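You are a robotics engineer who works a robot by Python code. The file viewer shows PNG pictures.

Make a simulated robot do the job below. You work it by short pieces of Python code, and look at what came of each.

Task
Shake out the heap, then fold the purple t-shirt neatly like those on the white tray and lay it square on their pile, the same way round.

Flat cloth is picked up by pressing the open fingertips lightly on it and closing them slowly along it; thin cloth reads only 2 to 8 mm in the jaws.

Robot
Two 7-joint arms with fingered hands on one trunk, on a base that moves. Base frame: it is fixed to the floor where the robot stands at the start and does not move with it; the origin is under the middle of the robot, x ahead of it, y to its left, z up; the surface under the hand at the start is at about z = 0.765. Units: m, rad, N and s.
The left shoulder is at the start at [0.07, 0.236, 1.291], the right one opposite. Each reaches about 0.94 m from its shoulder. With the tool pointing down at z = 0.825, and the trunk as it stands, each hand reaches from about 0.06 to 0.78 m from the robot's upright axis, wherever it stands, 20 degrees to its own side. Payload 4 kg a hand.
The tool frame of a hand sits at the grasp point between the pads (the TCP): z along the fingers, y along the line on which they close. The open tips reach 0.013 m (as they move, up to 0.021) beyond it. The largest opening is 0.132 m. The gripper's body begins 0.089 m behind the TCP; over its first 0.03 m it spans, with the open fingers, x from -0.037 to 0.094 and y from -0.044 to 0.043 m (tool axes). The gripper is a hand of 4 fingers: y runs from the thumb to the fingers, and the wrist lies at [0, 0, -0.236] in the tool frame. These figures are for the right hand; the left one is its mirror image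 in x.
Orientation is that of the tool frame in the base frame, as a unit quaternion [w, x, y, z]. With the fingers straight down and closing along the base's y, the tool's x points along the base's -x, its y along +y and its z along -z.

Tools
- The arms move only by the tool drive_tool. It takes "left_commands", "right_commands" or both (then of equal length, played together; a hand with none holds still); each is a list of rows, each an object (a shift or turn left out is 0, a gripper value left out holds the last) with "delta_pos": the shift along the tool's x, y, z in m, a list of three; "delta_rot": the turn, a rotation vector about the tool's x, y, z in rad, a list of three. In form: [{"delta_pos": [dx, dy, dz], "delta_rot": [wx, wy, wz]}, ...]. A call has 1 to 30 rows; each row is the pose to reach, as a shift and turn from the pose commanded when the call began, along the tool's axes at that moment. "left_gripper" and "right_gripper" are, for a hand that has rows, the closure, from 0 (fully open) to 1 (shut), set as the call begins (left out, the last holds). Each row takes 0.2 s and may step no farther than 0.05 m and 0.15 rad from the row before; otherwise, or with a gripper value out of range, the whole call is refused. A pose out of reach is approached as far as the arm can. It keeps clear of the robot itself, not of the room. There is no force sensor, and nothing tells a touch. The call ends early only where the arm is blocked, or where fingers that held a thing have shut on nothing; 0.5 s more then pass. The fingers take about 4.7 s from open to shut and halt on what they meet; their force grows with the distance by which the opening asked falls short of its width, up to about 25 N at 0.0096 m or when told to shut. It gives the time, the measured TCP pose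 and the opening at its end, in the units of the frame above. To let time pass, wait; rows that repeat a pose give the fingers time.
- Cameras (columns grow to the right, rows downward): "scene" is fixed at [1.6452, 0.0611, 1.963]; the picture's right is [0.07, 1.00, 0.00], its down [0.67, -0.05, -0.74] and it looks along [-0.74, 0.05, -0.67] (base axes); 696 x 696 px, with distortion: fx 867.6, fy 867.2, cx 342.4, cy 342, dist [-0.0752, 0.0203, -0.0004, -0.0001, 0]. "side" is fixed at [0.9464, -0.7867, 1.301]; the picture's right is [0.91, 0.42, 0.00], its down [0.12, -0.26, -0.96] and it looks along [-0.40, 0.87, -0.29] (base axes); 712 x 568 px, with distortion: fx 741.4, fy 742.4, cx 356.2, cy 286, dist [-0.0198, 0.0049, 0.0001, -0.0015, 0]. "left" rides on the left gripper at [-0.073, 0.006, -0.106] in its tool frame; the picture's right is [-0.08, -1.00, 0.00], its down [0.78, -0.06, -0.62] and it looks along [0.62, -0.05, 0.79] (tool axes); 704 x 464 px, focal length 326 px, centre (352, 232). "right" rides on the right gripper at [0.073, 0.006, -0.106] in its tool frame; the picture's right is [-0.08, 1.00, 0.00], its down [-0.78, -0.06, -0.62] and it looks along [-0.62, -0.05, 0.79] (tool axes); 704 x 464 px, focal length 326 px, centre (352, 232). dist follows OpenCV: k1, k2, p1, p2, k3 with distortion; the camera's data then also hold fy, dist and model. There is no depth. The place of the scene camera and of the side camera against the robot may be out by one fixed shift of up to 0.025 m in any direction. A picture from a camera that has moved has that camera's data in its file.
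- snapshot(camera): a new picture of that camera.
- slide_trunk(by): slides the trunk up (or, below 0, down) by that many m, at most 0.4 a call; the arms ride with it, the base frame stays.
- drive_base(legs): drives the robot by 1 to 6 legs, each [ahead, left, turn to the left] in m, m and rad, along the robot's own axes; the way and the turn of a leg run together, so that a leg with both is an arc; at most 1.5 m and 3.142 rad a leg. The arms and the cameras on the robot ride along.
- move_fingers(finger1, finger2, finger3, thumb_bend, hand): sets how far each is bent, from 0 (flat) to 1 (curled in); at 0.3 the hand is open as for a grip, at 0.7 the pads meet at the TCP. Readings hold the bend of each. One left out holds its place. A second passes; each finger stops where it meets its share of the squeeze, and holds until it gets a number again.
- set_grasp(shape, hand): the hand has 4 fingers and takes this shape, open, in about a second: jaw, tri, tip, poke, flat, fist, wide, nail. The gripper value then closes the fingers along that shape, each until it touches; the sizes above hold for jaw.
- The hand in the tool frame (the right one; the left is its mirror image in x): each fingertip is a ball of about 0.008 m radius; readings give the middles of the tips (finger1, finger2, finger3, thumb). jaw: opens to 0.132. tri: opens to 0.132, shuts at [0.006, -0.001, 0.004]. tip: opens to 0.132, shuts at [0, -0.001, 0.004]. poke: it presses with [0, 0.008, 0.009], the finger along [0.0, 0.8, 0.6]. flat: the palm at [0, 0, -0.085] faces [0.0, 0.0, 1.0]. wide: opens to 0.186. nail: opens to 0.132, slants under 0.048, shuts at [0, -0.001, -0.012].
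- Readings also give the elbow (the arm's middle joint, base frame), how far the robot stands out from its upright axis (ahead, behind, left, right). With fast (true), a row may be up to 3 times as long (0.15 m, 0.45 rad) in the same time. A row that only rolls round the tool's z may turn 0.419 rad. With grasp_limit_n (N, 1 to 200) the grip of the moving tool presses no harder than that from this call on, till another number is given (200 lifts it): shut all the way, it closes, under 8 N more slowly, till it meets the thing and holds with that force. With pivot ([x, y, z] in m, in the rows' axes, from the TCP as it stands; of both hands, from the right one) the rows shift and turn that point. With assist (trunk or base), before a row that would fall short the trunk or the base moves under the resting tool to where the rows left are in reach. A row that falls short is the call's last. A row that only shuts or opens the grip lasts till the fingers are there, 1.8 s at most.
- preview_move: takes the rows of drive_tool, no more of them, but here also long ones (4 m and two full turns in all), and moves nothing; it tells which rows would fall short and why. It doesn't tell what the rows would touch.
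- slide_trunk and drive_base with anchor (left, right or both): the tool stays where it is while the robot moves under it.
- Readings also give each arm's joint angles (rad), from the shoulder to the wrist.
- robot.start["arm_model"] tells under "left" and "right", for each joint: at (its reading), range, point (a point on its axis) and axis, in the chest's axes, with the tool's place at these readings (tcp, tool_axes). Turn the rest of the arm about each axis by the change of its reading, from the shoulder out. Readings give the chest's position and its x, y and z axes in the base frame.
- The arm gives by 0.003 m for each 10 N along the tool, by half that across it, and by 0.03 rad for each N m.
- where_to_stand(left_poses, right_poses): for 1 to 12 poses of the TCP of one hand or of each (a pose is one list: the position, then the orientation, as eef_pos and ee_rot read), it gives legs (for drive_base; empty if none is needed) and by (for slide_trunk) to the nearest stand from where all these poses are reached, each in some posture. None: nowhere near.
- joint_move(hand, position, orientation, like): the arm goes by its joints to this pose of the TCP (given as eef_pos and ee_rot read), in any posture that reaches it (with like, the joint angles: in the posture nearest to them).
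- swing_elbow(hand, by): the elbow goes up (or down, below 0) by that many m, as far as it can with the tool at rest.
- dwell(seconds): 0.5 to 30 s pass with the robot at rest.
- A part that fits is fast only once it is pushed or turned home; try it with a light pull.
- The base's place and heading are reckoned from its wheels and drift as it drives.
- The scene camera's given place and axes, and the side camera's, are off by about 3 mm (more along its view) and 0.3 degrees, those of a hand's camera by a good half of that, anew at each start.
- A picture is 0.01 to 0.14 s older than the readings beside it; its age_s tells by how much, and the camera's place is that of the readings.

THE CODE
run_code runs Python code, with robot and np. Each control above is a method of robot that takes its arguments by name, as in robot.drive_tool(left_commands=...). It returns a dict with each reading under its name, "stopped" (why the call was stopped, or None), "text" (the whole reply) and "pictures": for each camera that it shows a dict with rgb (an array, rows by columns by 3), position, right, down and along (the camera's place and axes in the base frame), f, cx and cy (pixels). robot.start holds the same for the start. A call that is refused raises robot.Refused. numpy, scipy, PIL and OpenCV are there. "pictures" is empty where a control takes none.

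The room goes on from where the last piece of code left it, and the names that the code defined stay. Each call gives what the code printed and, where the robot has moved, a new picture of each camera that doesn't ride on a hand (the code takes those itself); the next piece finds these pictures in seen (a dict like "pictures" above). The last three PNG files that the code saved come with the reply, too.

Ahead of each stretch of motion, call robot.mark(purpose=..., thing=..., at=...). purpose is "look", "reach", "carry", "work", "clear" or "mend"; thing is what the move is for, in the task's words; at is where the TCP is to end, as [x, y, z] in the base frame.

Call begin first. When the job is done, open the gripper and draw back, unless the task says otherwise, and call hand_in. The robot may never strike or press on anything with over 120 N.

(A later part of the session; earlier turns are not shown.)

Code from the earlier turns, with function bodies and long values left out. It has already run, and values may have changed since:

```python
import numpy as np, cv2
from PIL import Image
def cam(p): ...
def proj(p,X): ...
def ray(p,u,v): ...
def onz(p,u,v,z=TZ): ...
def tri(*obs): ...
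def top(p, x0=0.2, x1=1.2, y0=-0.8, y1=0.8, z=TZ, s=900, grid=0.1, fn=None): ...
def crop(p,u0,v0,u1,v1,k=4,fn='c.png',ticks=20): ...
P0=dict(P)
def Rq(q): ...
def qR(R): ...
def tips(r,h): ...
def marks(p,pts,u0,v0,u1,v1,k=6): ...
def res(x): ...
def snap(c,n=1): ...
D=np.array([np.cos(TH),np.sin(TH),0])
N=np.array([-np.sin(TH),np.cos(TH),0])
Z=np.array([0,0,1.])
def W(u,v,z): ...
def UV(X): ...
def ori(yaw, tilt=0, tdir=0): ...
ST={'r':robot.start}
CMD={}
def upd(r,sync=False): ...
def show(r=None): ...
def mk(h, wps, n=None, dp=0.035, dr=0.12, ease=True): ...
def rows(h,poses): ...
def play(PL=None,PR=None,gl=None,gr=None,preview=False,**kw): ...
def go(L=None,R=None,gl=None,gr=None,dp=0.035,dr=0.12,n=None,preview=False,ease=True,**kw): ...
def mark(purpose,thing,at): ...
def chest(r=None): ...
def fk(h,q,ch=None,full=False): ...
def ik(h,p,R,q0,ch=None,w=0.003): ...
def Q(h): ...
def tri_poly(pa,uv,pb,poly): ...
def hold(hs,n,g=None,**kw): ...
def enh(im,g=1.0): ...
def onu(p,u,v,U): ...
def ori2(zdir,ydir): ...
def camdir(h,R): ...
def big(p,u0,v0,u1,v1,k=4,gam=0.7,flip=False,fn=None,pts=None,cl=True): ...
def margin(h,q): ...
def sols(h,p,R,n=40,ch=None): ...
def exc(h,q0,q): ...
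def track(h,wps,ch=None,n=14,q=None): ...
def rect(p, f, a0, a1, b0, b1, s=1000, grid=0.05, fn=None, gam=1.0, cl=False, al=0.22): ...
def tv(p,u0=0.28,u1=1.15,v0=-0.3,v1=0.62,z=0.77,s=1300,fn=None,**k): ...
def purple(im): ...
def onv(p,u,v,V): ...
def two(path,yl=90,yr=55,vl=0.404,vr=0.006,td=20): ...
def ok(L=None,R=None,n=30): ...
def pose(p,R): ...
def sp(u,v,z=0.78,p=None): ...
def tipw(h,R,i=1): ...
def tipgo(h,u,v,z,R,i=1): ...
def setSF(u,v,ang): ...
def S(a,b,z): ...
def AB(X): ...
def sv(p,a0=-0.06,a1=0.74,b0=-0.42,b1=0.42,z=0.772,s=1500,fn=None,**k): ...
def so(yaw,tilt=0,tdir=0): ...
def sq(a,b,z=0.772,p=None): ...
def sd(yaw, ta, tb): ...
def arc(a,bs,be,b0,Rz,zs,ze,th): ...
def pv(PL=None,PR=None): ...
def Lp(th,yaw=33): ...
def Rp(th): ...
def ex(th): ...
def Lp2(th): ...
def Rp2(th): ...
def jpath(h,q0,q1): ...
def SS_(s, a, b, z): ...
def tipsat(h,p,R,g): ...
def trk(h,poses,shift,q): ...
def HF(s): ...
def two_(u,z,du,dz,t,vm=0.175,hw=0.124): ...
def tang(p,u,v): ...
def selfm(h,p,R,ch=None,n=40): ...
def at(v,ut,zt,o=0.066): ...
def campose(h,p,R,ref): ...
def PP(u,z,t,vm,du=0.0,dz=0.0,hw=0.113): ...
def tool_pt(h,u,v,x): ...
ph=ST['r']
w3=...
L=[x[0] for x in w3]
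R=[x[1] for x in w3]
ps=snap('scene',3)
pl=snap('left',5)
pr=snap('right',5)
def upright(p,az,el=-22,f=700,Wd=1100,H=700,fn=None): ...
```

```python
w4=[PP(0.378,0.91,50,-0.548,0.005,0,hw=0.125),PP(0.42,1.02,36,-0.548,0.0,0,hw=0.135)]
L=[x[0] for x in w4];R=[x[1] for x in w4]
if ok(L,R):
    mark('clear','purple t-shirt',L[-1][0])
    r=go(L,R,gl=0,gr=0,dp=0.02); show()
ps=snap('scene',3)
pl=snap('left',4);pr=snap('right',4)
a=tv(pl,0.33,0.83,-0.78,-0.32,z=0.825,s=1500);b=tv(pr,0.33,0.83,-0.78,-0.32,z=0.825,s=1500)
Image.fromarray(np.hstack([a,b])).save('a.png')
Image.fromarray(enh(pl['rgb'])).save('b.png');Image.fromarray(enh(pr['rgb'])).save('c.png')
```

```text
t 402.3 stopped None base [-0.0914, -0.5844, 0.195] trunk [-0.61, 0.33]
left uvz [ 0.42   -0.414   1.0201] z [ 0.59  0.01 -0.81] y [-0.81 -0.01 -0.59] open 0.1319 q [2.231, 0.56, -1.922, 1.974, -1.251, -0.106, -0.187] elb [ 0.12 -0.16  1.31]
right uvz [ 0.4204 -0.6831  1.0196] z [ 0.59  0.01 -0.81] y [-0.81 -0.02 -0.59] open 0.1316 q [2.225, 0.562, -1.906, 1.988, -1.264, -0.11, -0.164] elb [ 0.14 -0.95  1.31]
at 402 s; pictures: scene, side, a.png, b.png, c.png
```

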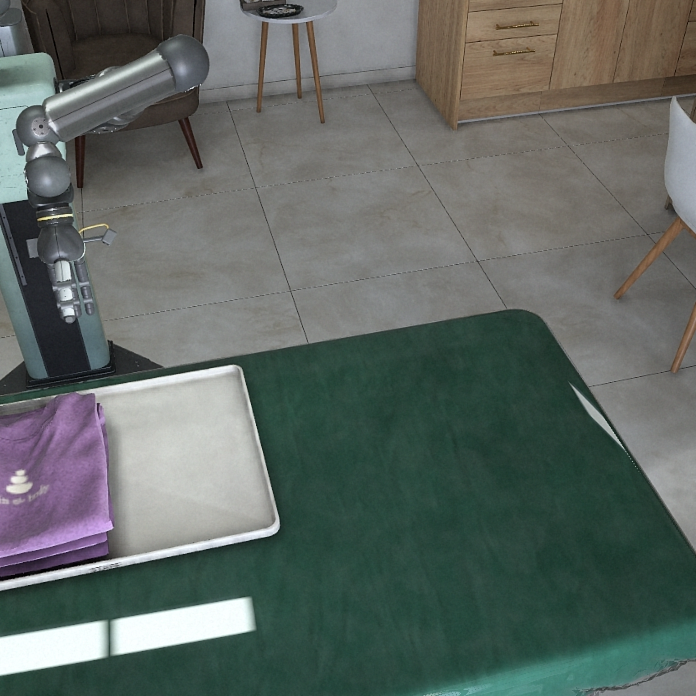

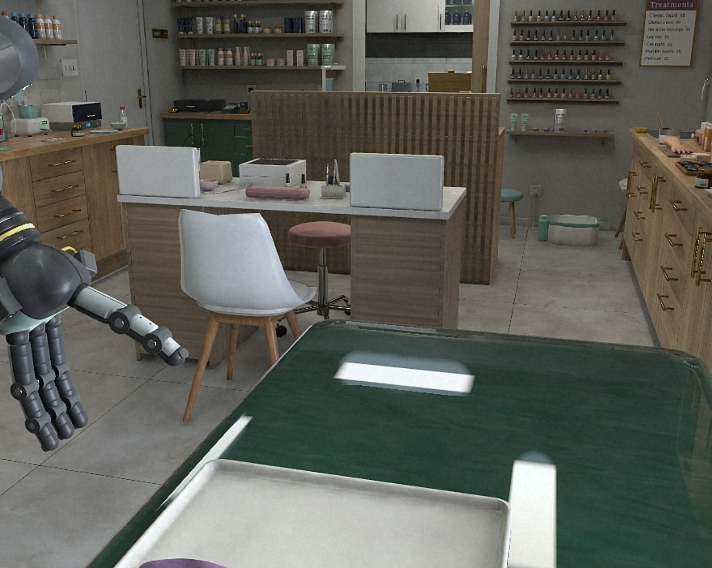

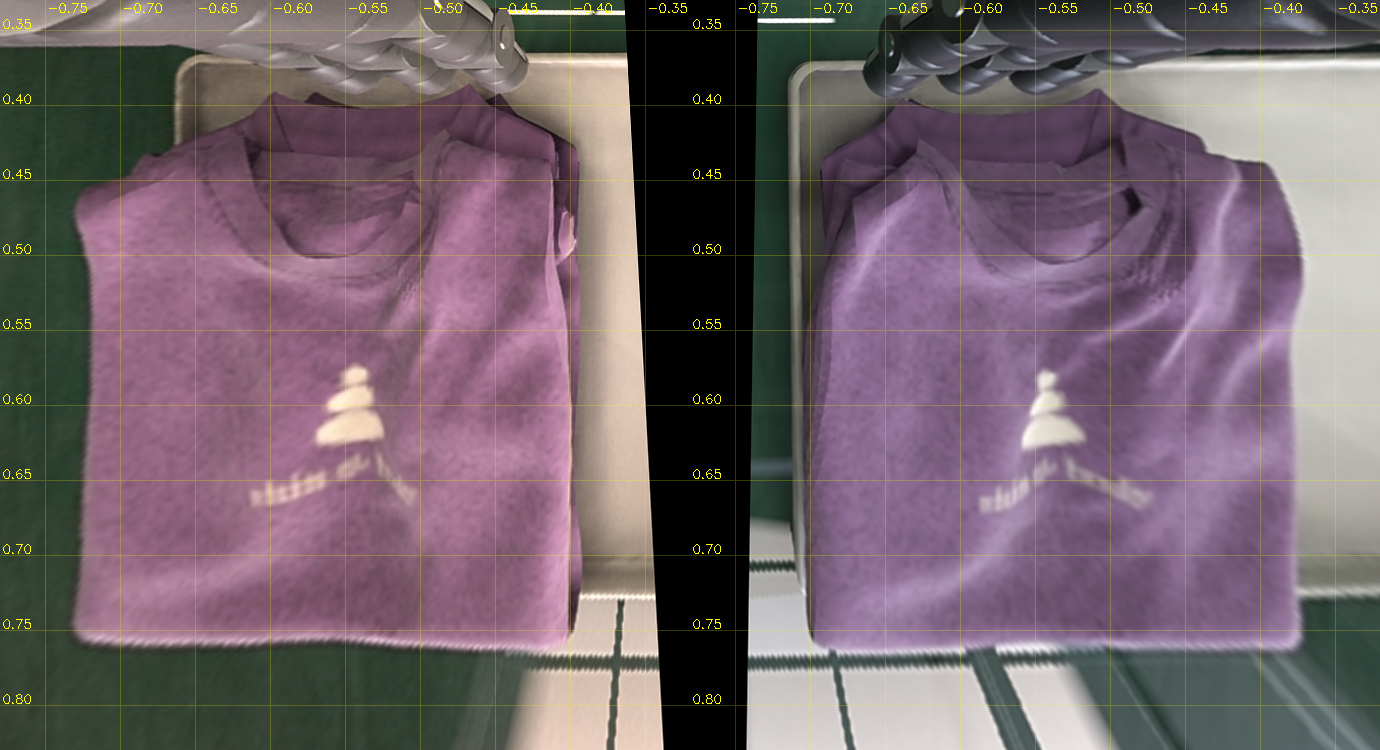

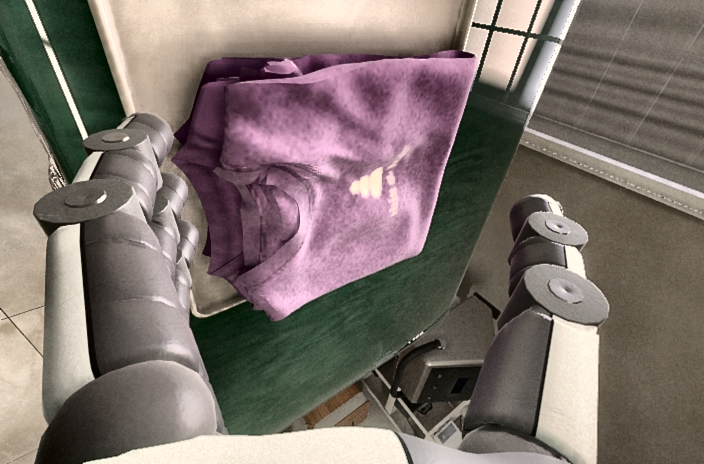

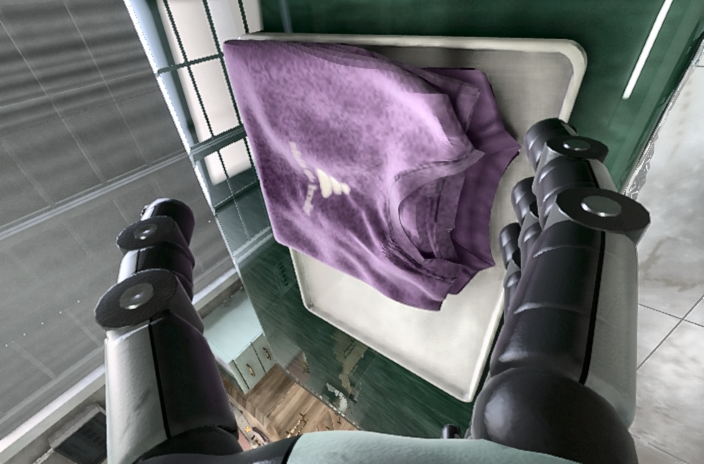

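```python
pl=snap('left',8);pr=snap('right',8);ps=snap('scene',8)
print('logo top',UV(tri((pl,350,186),(pr,349,190))[0] if isinstance(tri((pl,350,186),(pr,349,190)),tuple) else tri((pl,350,186),(pr,349,190))))
big(pl,160,30,490,340,k=3,fn='a.png');big(pr,210,20,540,330,k=3,fn='b.png');big(ps,0,380,130,590,k=5,fn='c.png')
```

```text
logo top [ 0.5754 -0.5415  0.8241]
at 402 s; pictures: a.png, b.png, c.png
```

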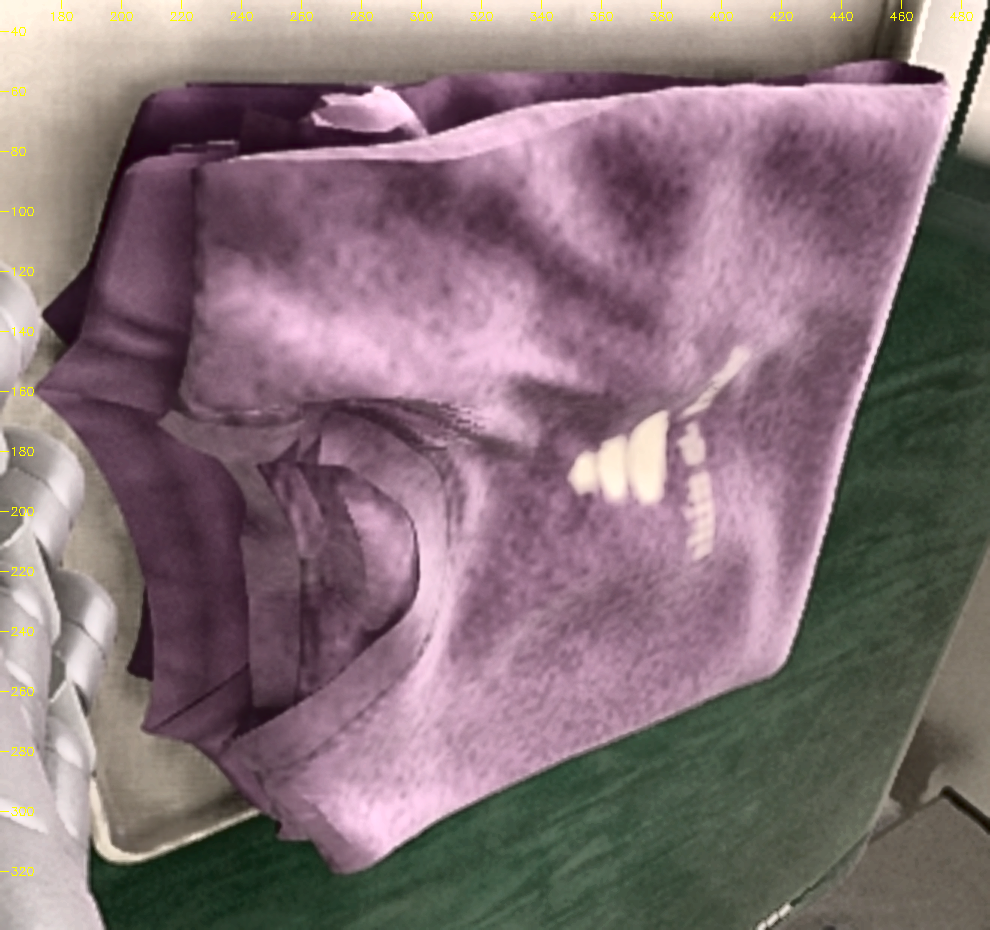

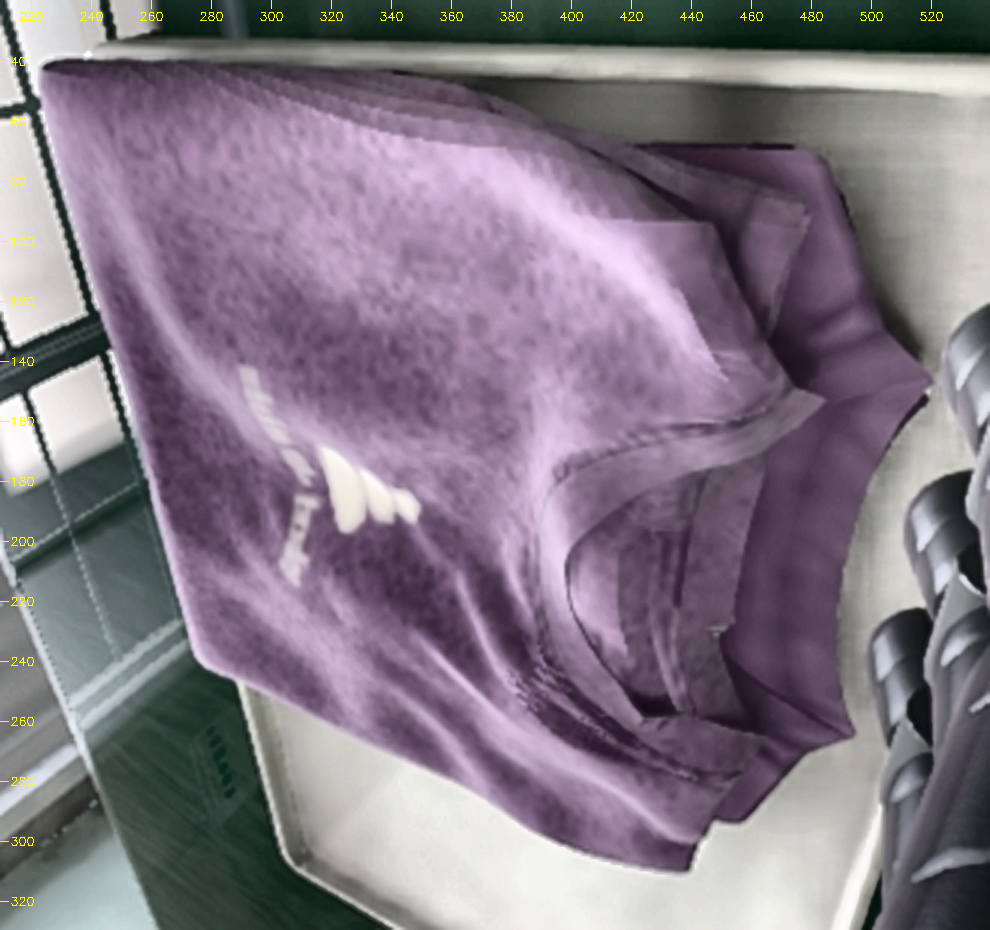

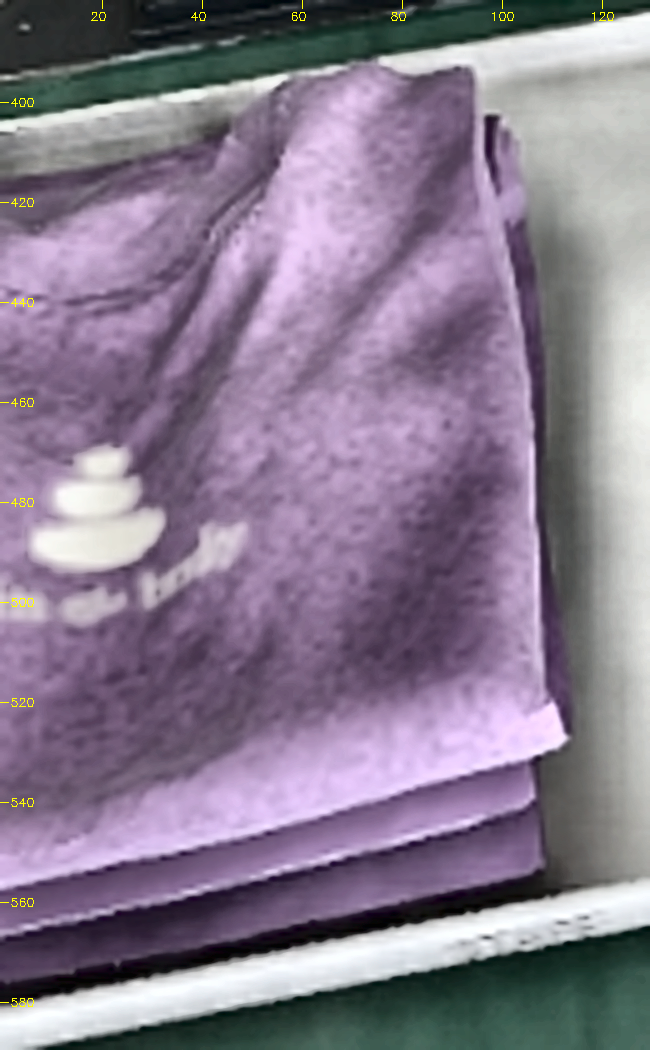

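```python
K={'pile collar L':((172,158),(494,264)),'pile collar R':((208,273),(520,149)),'collar L':((213,169),(465,265)),'collar R':((232,279),(484,153)),
'shoulder L':((224,84),(440,309)),'shoulder R':((270,320),(447,94)),'far L':((475,58),(278,241)),'far R':((420,253),(224,41)),'front collar':((299,220),(399,212)),
'text L':((408,146),(307,214)),'text R':((393,215),(292,142)),'hem R':((252,309),(479,89)),'pile sh L':((202,86),(458,293))}
for k,(a,b) in K.items():
    X,e=tri((pl,*a),(pr,*b));print(k,UV(X).round(3),e)
from scipy.ndimage import gaussian_filter as gf
def sweep(pa,pb,zs,s=700):
    cs=[]
    for z in zs:
        A=tv(pa,0.38,0.80,-0.74,-0.36,z=z,s=s,grid=0).astype(float).mean(2);B=tv(pb,0.38,0.80,-0.74,-0.36,z=z,s=s,grid=0).astype(float).mean(2)
        A=gf(A,1)-gf(A,4);B=gf(B,1)-gf(B,4)
        cs.append(gf(A*B,8)/np.sqrt(gf(A*A,8)*gf(B*B,8)+1e-6))
    cs=np.array(cs);return zs[cs.argmax(0)],cs.max(0)
zs=np.arange(0.795,0.87,0.001)
Hm,C=sweep(pl,pr,zs)
np.set_printoptions(linewidth=200)
vs=np.arange(-0.68,-0.40,0.025)
print('   ',vs.round(3))
for u in np.arange(0.45,0.75,0.025):
    print(round(u,3),[ (int(round((Hm[int((u-0.38)*700),int((v+0.74)*700)]-0.8)*1000)) if C[int((u-0.38)*700),int((v+0.74)*700)]>0.3 else None) for v in vs])
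```

```text
pile collar L [ 0.392 -0.48   0.793] [0.0014, 0.0014]
pile collar R [ 0.398 -0.625  0.797] [0.0018, 0.0018]
collar L [ 0.419 -0.486  0.818] [0.0008, 0.0008]
collar R [ 0.42  -0.625  0.82 ] [0.0039, 0.0039]
shoulder L [ 0.435 -0.411  0.833] [0.0005, 0.0005]
shoulder R [ 0.447 -0.682  0.855] [0.0036, 0.0036]
far L [ 0.73  -0.399  0.842] [0.0001, 0.0001]
far R [ 0.727 -0.704  0.844] [0.0002, 0.0002]
front collar [ 0.492 -0.551  0.846] [0.0012, 0.0012]
text L [ 0.641 -0.492  0.845] [0.0002, 0.0002]
text R [ 0.645 -0.598  0.842] [0.0016, 0.0016]
hem R [ 0.433 -0.68   0.829] [0.0022, 0.0022]
pile sh L [ 0.425 -0.419  0.803] [0.0004, 0.0004]
    [-0.68  -0.655 -0.63  -0.605 -0.58  -0.555 -0.53  -0.505 -0.48  -0.455 -0.43  -0.405]
0.45 [59, 59, 55, 55, None, None, 43, 44, 69, 49, 23, 23]
0.475 [58, 58, None, 42, 60, 40, 43, 44, 55, 53, None, None]
0.5 [48, 48, None, 22, 60, 37, 43, 46, 54, 29, 52, 52]
0.525 [46, 69, None, 9, 31, None, 36, 46, 50, 49, 47, 50]
0.55 [45, 68, None, 29, 31, 27, 68, 47, 48, 47, 46, 44]
0.575 [44, None, None, 47, 30, 27, 25, 9, 48, 48, 46, 44]
0.6 [43, None, None, None, 32, 32, 26, 27, 48, 48, 47, 44]
0.625 [43, None, None, 41, 32, 32, 28, 29, 45, 45, 45, 44]
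0.65 [None, None, 62, 41, 41, 37, 25, 34, 43, 42, 43, 43]
0.675 [None, 50, 56, 43, 42, None, 52, 39, 41, 41, 44, 42]
0.7 [None, None, 41, 41, 38, 27, 29, 44, 42, 57, 44, 43]
0.725 [None, None, None, None, None, None, 31, 36, 41, 45, 44, 44]
at 402 s; pictures: none, as the robot has not moved
```

```python
def PQ(u,z,t,vl,vr): return (W(u,vl,z),ori(91,t,1.0)),(W(u+0.004,vr,z),ori(91,t,1.0))
w5=[PQ(0.48,0.985,50,-0.435,-0.667),PQ(0.507,0.915,60,-0.456,-0.65)]
w6=[PQ(0.507,0.875,60,-0.456,-0.65),PQ(0.504,0.861,60,-0.453,-0.653),PQ(0.499,0.859,60,-0.449,-0.657)]
L=[x[0] for x in w5];R=[x[1] for x in w5]
if ok(L+[x[0] for x in w6],R+[x[1] for x in w6]):
    mark('reach','purple t-shirt',L[-1][0])
    r=go(L,R,gl=0.82,gr=0.82,n=17); show()
    print(r['left_bend'],r['left_fingertips'])
pl2=snap('left',3);pr2=snap('right',3)
upright(pl2,-48,-38,f=800,fn='a.png');upright(pr2,48,-38,f=800,fn='b.png')
```

```text
t 406.1 stopped None base [-0.0914, -0.5844, 0.195] trunk [-0.61, 0.33]
left uvz [ 0.5068 -0.4561  0.9144] z [ 0.87  0.01 -0.5 ] y [-0.5  -0.01 -0.87] open 0.0248 q [1.929, 0.393, -2.119, 1.876, -0.916, -0.843, -0.194] elb [ 0.19 -0.21  1.23]
right uvz [ 0.5111 -0.6506  0.9143] z [ 0.86  0.01 -0.51] y [-0.51 -0.01 -0.86] open 0.0245 q [1.941, 0.412, -2.133, 1.887, -0.902, -0.834, -0.204] elb [ 0.2  -0.91  1.23]
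[0.63, 0.63, 0.63, 0.62] [[-0.0234, 0.0195, 0.0043], [-0.0001, 0.0198, 0.0052], [0.0229, 0.0198, 0.0049], [0.0004, -0.0211, 0.0026]]
at 406 s; pictures: scene, side, a.png, b.png
```

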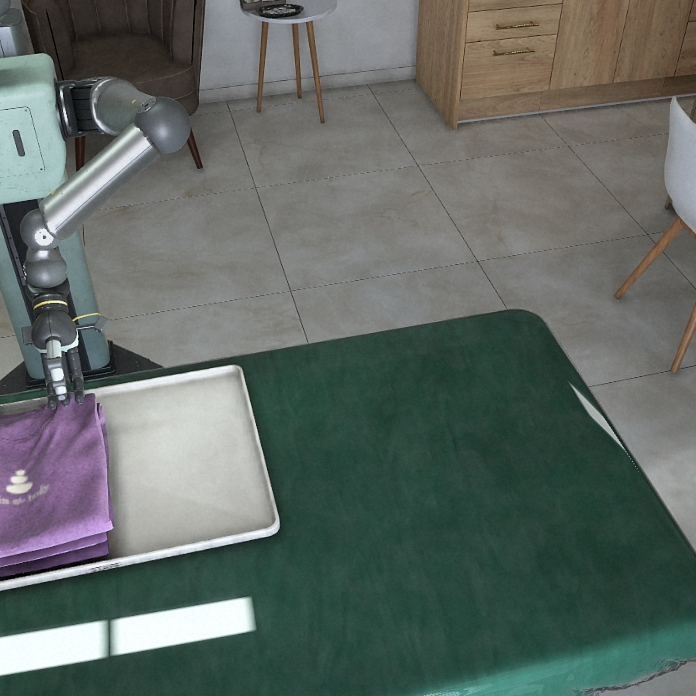

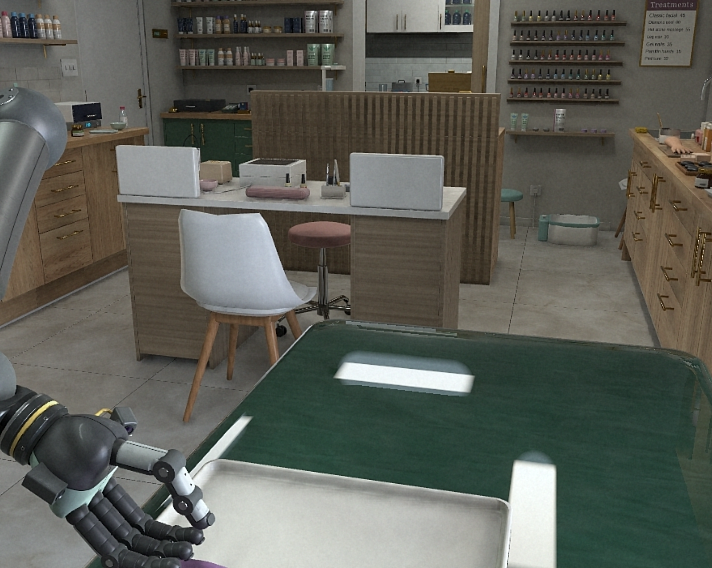

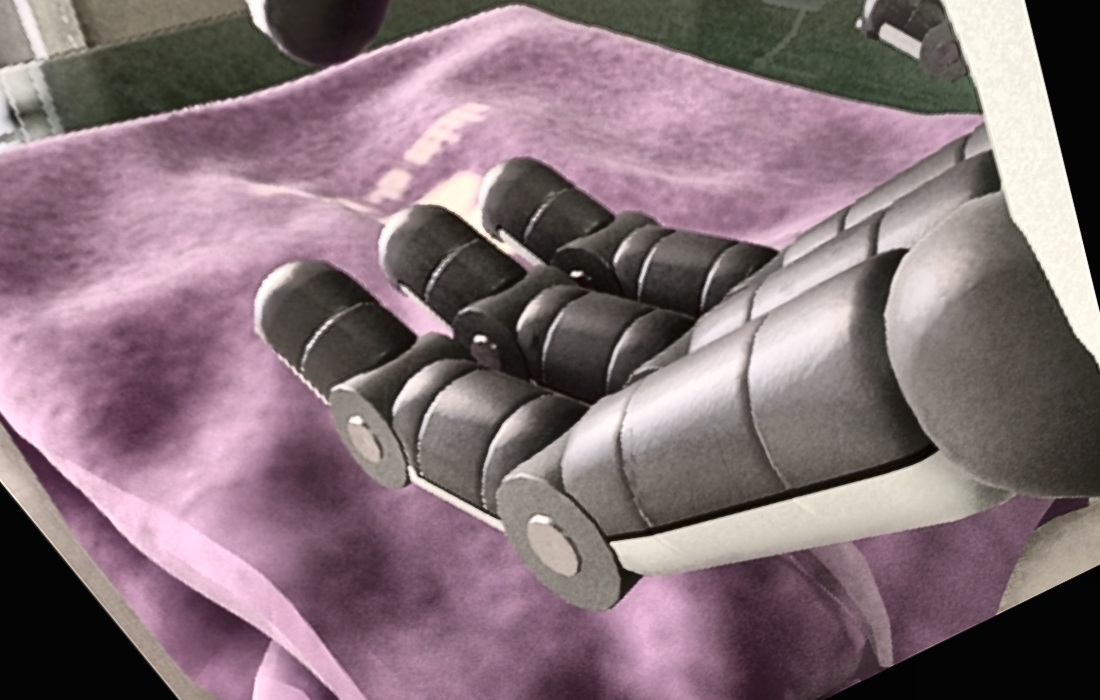

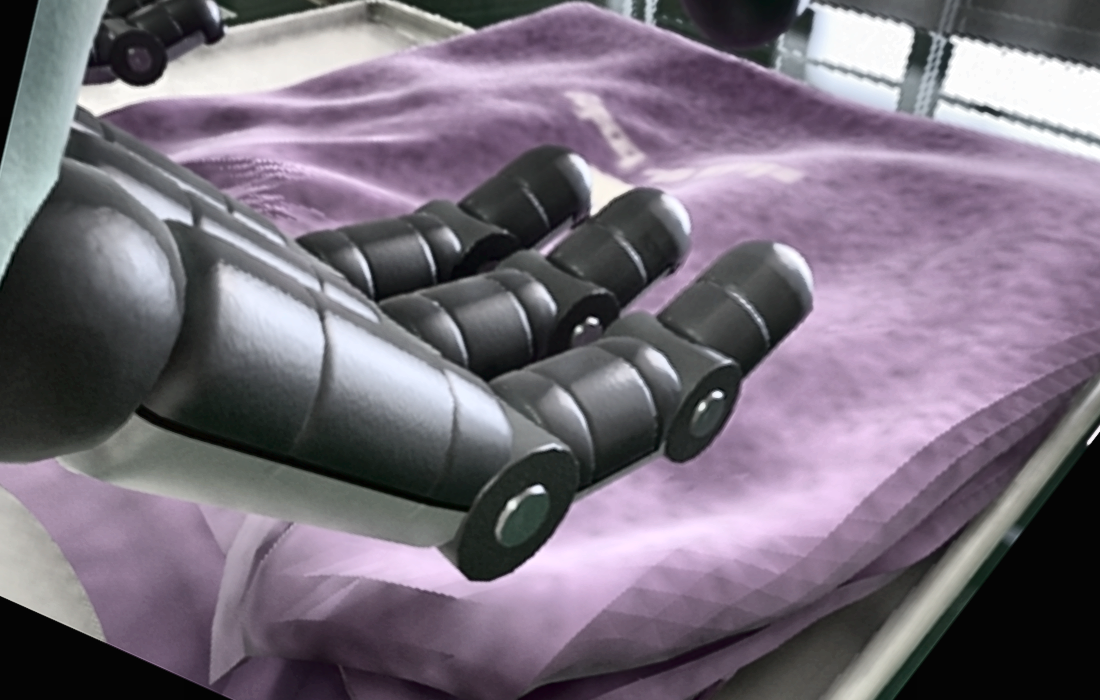

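```python
show()
print({h:UV(CMD[h][0]).round(4) for h in CMD})
print([(UV(x[0][0]).round(3),UV(x[1][0]).round(3)) for x in w6])
print(ok([x[0] for x in w6],[x[1] for x in w6]))
ps=snap('scene',3);big(ps,0,320,220,590,k=3,fn='a.png')
```

```text
t 406.1 stopped None base [-0.0914, -0.5844, 0.195] trunk [-0.61, 0.33]
left uvz [ 0.5068 -0.4561  0.9144] z [ 0.87  0.01 -0.5 ] y [-0.5  -0.01 -0.87] open 0.0248 q [1.929, 0.393, -2.119, 1.876, -0.916, -0.843, -0.194] elb [ 0.19 -0.21  1.23]
right uvz [ 0.5111 -0.6506  0.9143] z [ 0.86  0.01 -0.51] y [-0.51 -0.01 -0.86] open 0.0245 q [1.941, 0.412, -2.133, 1.887, -0.902, -0.834, -0.204] elb [ 0.2  -0.91  1.23]
{'left': array([ 0.507, -0.456,  0.915]), 'right': array([ 0.511, -0.65 ,  0.915])}
[(array([ 0.507, -0.456,  0.875]), array([ 0.511, -0.65 ,  0.875])), (array([ 0.504, -0.453,  0.861]), array([ 0.508, -0.653,  0.861])), (array([ 0.499, -0.449,  0.859]), array([ 0.503, -0.657,  0.859]))]
True
at 406 s; pictures: scene, side, a.png
```

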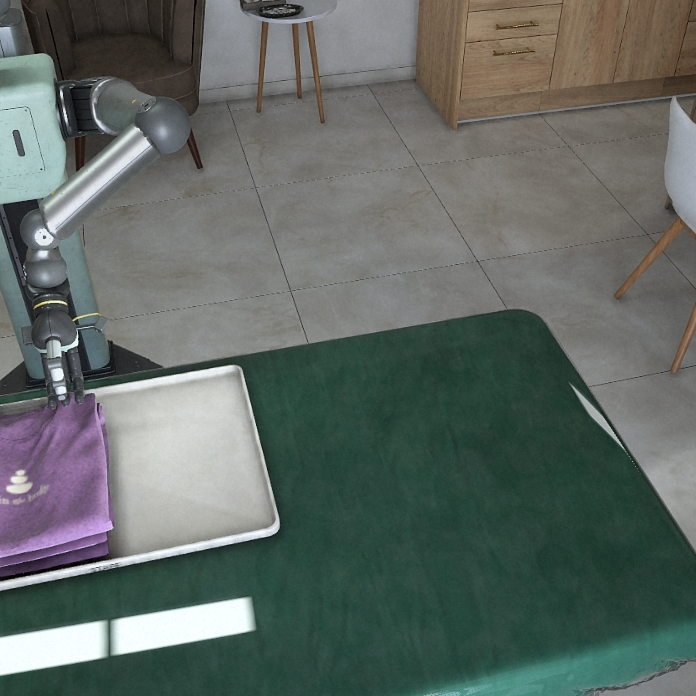

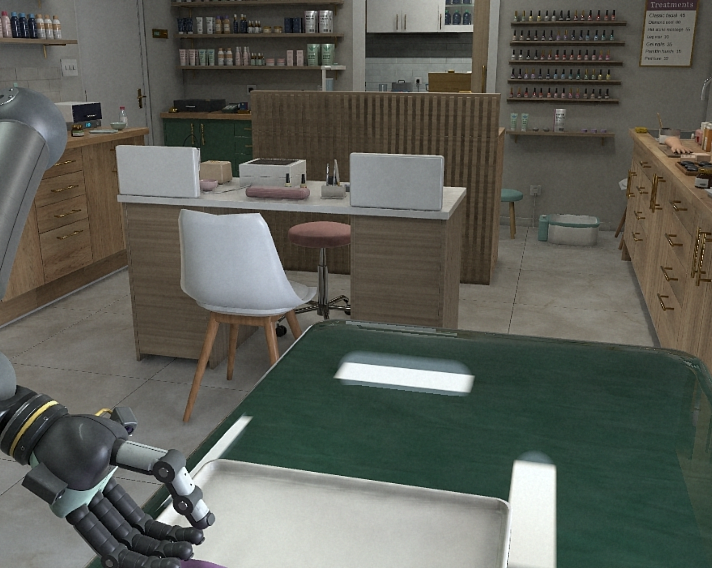

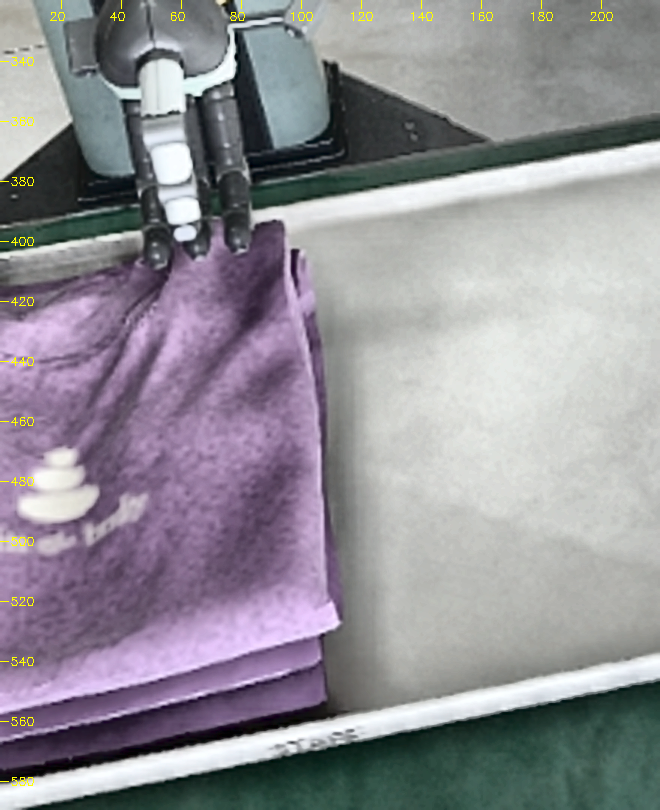

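```python
L=[x[0] for x in w6];R=[x[1] for x in w6]
mark('work','purple t-shirt',L[-1][0])
r=go(L,R,dp=0.008); show()
pm=snap('scene',2)
up1=[PQ(0.498,0.90,60,-0.448,-0.658)]
up2=[PQ(0.47,0.97,52,-0.435,-0.668),PP(0.42,1.02,36,-0.548,0.0,0,hw=0.135)]
mark('clear','purple t-shirt',up2[-1][0][0])
if not r['stopped'] and ok([x[0] for x in up1+up2],[x[1] for x in up1+up2]):
    go([x[0] for x in up1],[x[1] for x in up1],n=3,ease=False)
    r=go([x[0] for x in up2],[x[1] for x in up2],gl=0,gr=0,n=13); show()
ps2=snap('scene',6);pl2=snap('left',8);pr2=snap('right',8)
a=tv(pl2,0.33,0.83,-0.78,-0.32,z=0.835,s=1500);b=tv(pr2,0.33,0.83,-0.78,-0.32,z=0.835,s=1500)
Image.fromarray(np.hstack([a,b])).save('a.png')
Image.fromarray(np.hstack([big(pl2,160,30,490,340,k=2),big(pr2,210,20,540,330,k=2)])).save('b.png')
Image.fromarray(np.hstack([big(q,0,370,130,590,k=4) for q in (ps,pm,ps2)])).save('c.png')
Hm,C=sweep(pl2,pr2,zs)
print('   ',vs.round(3))
for u in np.arange(0.45,0.75,0.025):
    print(round(u,3),[ (int(round((Hm[int((u-0.38)*700),int((v+0.74)*700)]-0.8)*1000)) if C[int((u-0.38)*700),int((v+0.74)*700)]>0.3 else None) for v in vs])
```

```text
t 408.6 stopped None base [-0.0914, -0.5844, 0.195] trunk [-0.61, 0.33]
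left uvz [ 0.4992 -0.4497  0.8595] z [ 0.87  0.02 -0.5 ] y [-0.5  -0.01 -0.87] open 0.0235 q [1.845, 0.379, -2.201, 1.864, -0.792, -0.937, -0.239] elb [ 0.2  -0.21  1.2 ]
right uvz [ 0.5031 -0.6568  0.8592] z [ 0.86  0.02 -0.5 ] y [-0.5  -0.   -0.86] open 0.0241 q [1.847, 0.41, -2.204, 1.874, -0.771, -0.934, -0.265] elb [ 0.21 -0.9   1.2 ]
t 412.7 stopped None base [-0.0914, -0.5844, 0.195] trunk [-0.61, 0.33]
left uvz [ 0.4194 -0.4133  1.0193] z [ 0.59  0.01 -0.81] y [-0.81 -0.02 -0.59] open 0.1312 q [2.225, 0.565, -1.913, 1.974, -1.258, -0.11, -0.18] elb [ 0.12 -0.16  1.31]
right uvz [ 0.4207 -0.6835  1.0197] z [ 0.59  0.02 -0.81] y [-0.81 -0.01 -0.59] open 0.1319 q [2.227, 0.564, -1.904, 1.988, -1.264, -0.11, -0.166] elb [ 0.14 -0.95  1.31]
    [-0.68  -0.655 -0.63  -0.605 -0.58  -0.555 -0.53  -0.505 -0.48  -0.455 -0.43  -0.405]
0.45 [39, 44, 38, 32, 32, None, 40, 40, 39, 39, None, None]
0.475 [38, 40, 50, 35, 34, 39, 43, 40, 40, 40, 40, 8]
0.5 [39, None, 7, 33, 31, None, 41, 41, 44, 46, 44, 44]
0.525 [41, 67, 7, 25, 23, None, 39, 40, 46, 46, 43, 43]
0.55 [43, None, None, None, None, 31, 30, 10, 46, 45, 43, 41]
0.575 [42, None, 36, None, 33, 31, 28, 28, 46, 46, 45, 43]
0.6 [41, None, None, 47, 34, 34, 28, 29, 47, 47, 46, 43]
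0.625 [40, None, 39, 42, 41, 37, 28, 30, 45, 45, 44, 43]
0.65 [None, None, 65, 42, 42, 37, 27, 35, 43, 43, 44, 43]
0.675 [None, 48, 46, 43, 44, None, 27, 40, 41, 42, 44, 42]
0.7 [None, None, 43, 40, None, 28, 31, 40, 42, 44, 45, 44]
0.725 [None, 23, None, None, None, None, 34, 32, 35, 35, 45, 45]
at 413 s; pictures: scene, side, a.png, b.png, c.png
```

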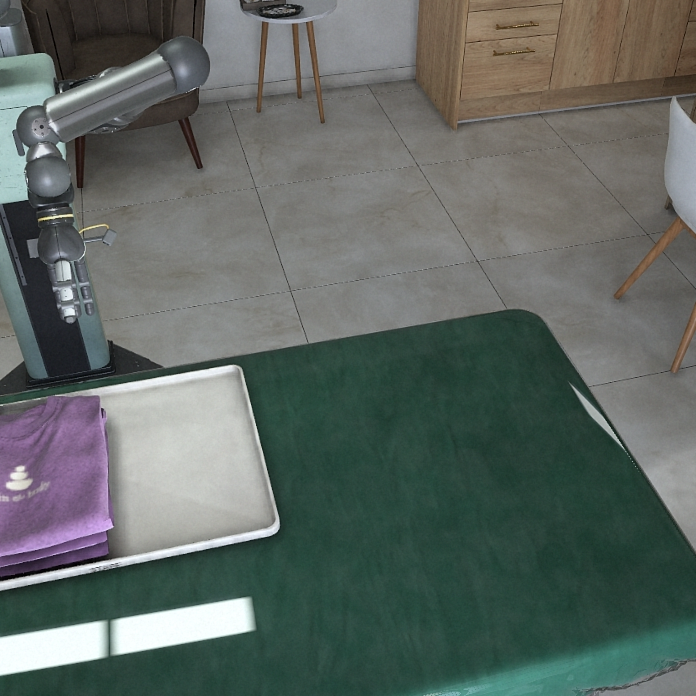

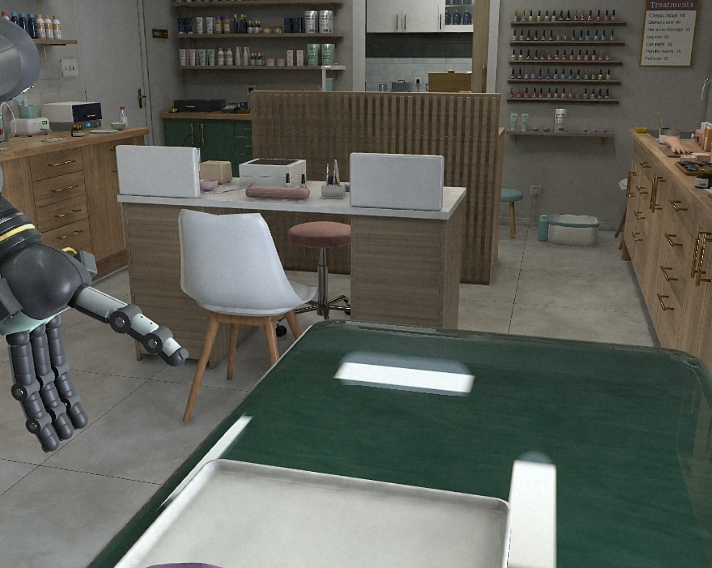

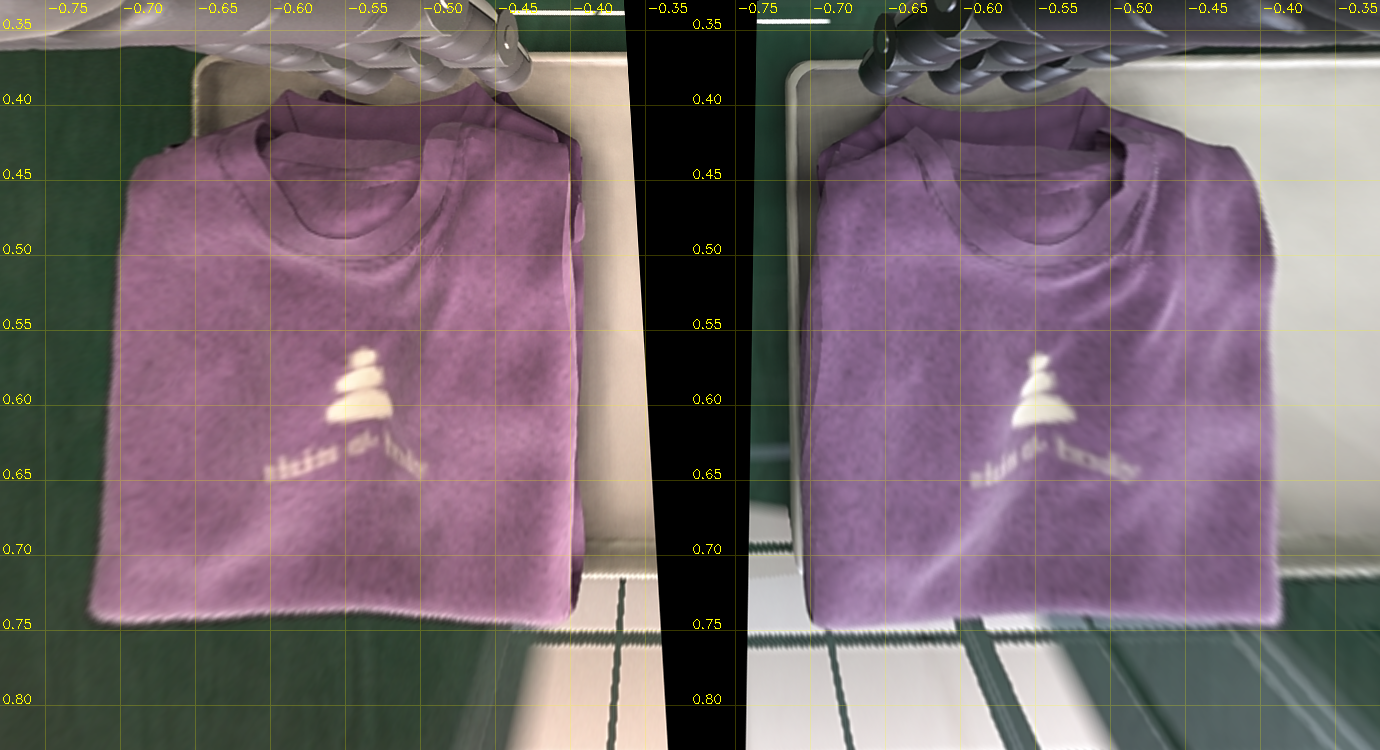

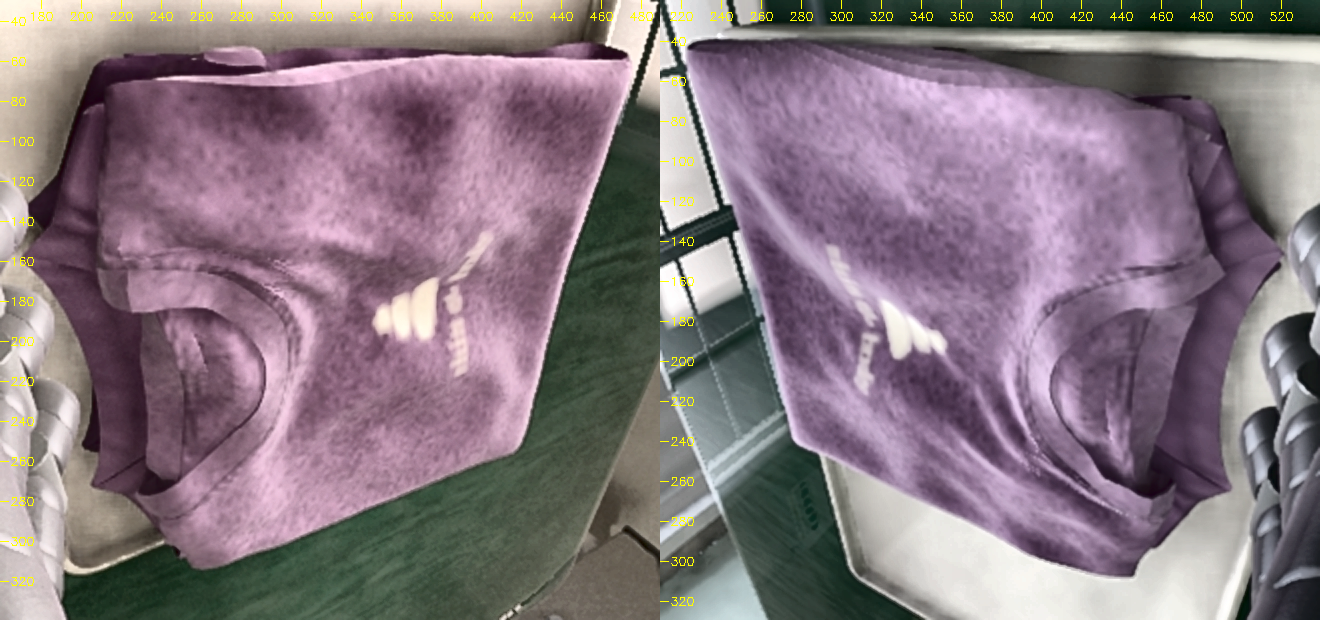

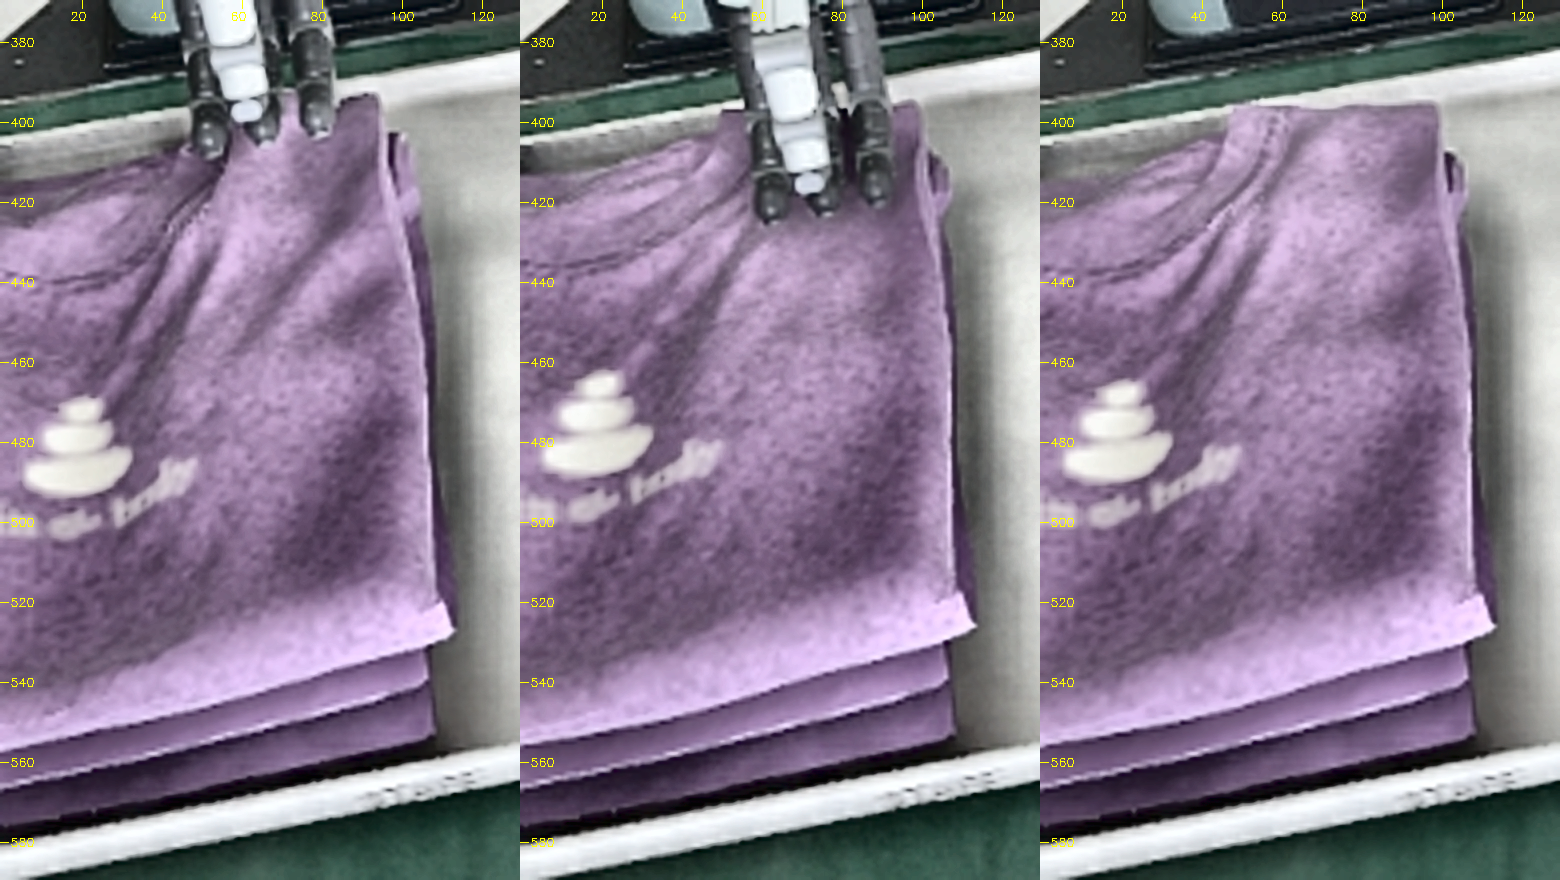

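```python
ps2=snap('scene',6)
Image.fromarray(np.hstack([big(P0['scene'],0,340,300,600,k=2),big(ps2,0,340,300,600,k=2)])).save('a.png')
def sh(box):
    u0,v0,u1,v1=box
    A=P0['scene']['rgb'][v0:v1,u0:u1].mean(2).astype(np.float32);B=ps2['rgb'][v0:v1,u0:u1].mean(2).astype(np.float32)
    return np.round(cv2.phaseCorrelate(A,B,cv2.createHanningWindow(A.shape[::-1],cv2.CV_32F))[0],2)
print('tray corner shifts px',sh((245,500,305,560)),sh((215,345,265,395)),'pile corner',sh((80,536,130,570)))
K={'collar L':((211,184),(466,262)),'collar R':((226,267),(491,155)),'shoulder L':((213,72),(447,307)),'shoulder R':((258,312),(470,76)),'far L':((474,58),(278,241)),'far R':((419,253),(224,42))}
for k,(a,b) in K.items():
    X,e=tri((pl2,*a),(pr2,*b));print(k,UV(X).round(3),e)
```

```text
tray corner shifts px [0.08 0.05] [0.26 0.27] pile corner [ 0.21 -0.02]
collar L [ 0.416 -0.497  0.825] [0.0028, 0.0028]
collar R [ 0.419 -0.618  0.807] [0.0025, 0.0025]
shoulder L [ 0.43  -0.405  0.822] [0.0002, 0.0002]
shoulder R [ 0.442 -0.689  0.831] [0.0022, 0.0022]
far L [ 0.731 -0.398  0.841] [0.0012, 0.0012]
far R [ 0.728 -0.703  0.845] [0.0001, 0.0001]
at 413 s; pictures: a.png
```

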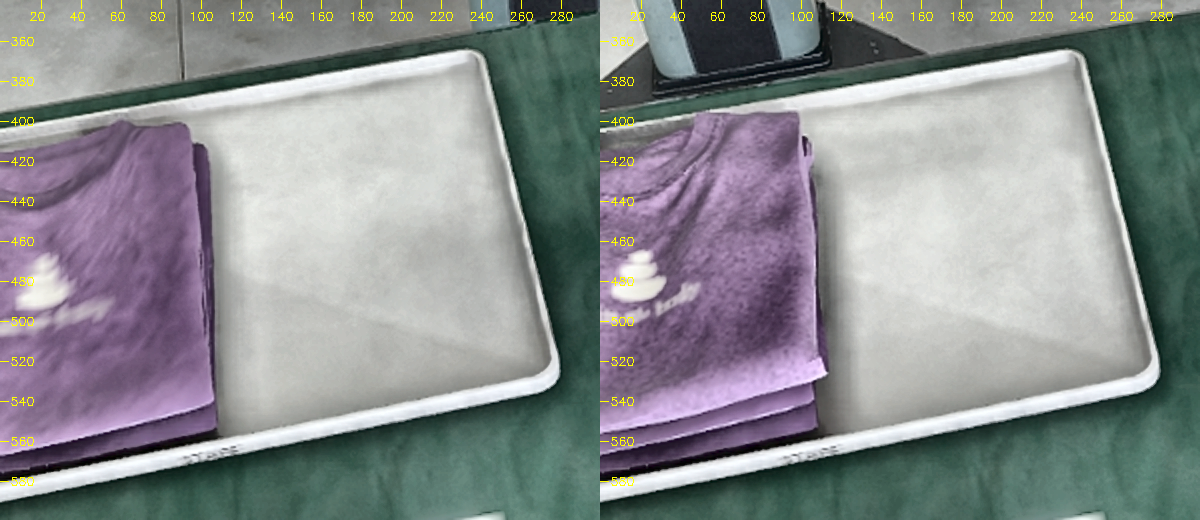

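Request:
hand_in()

```text
Handed in.
```

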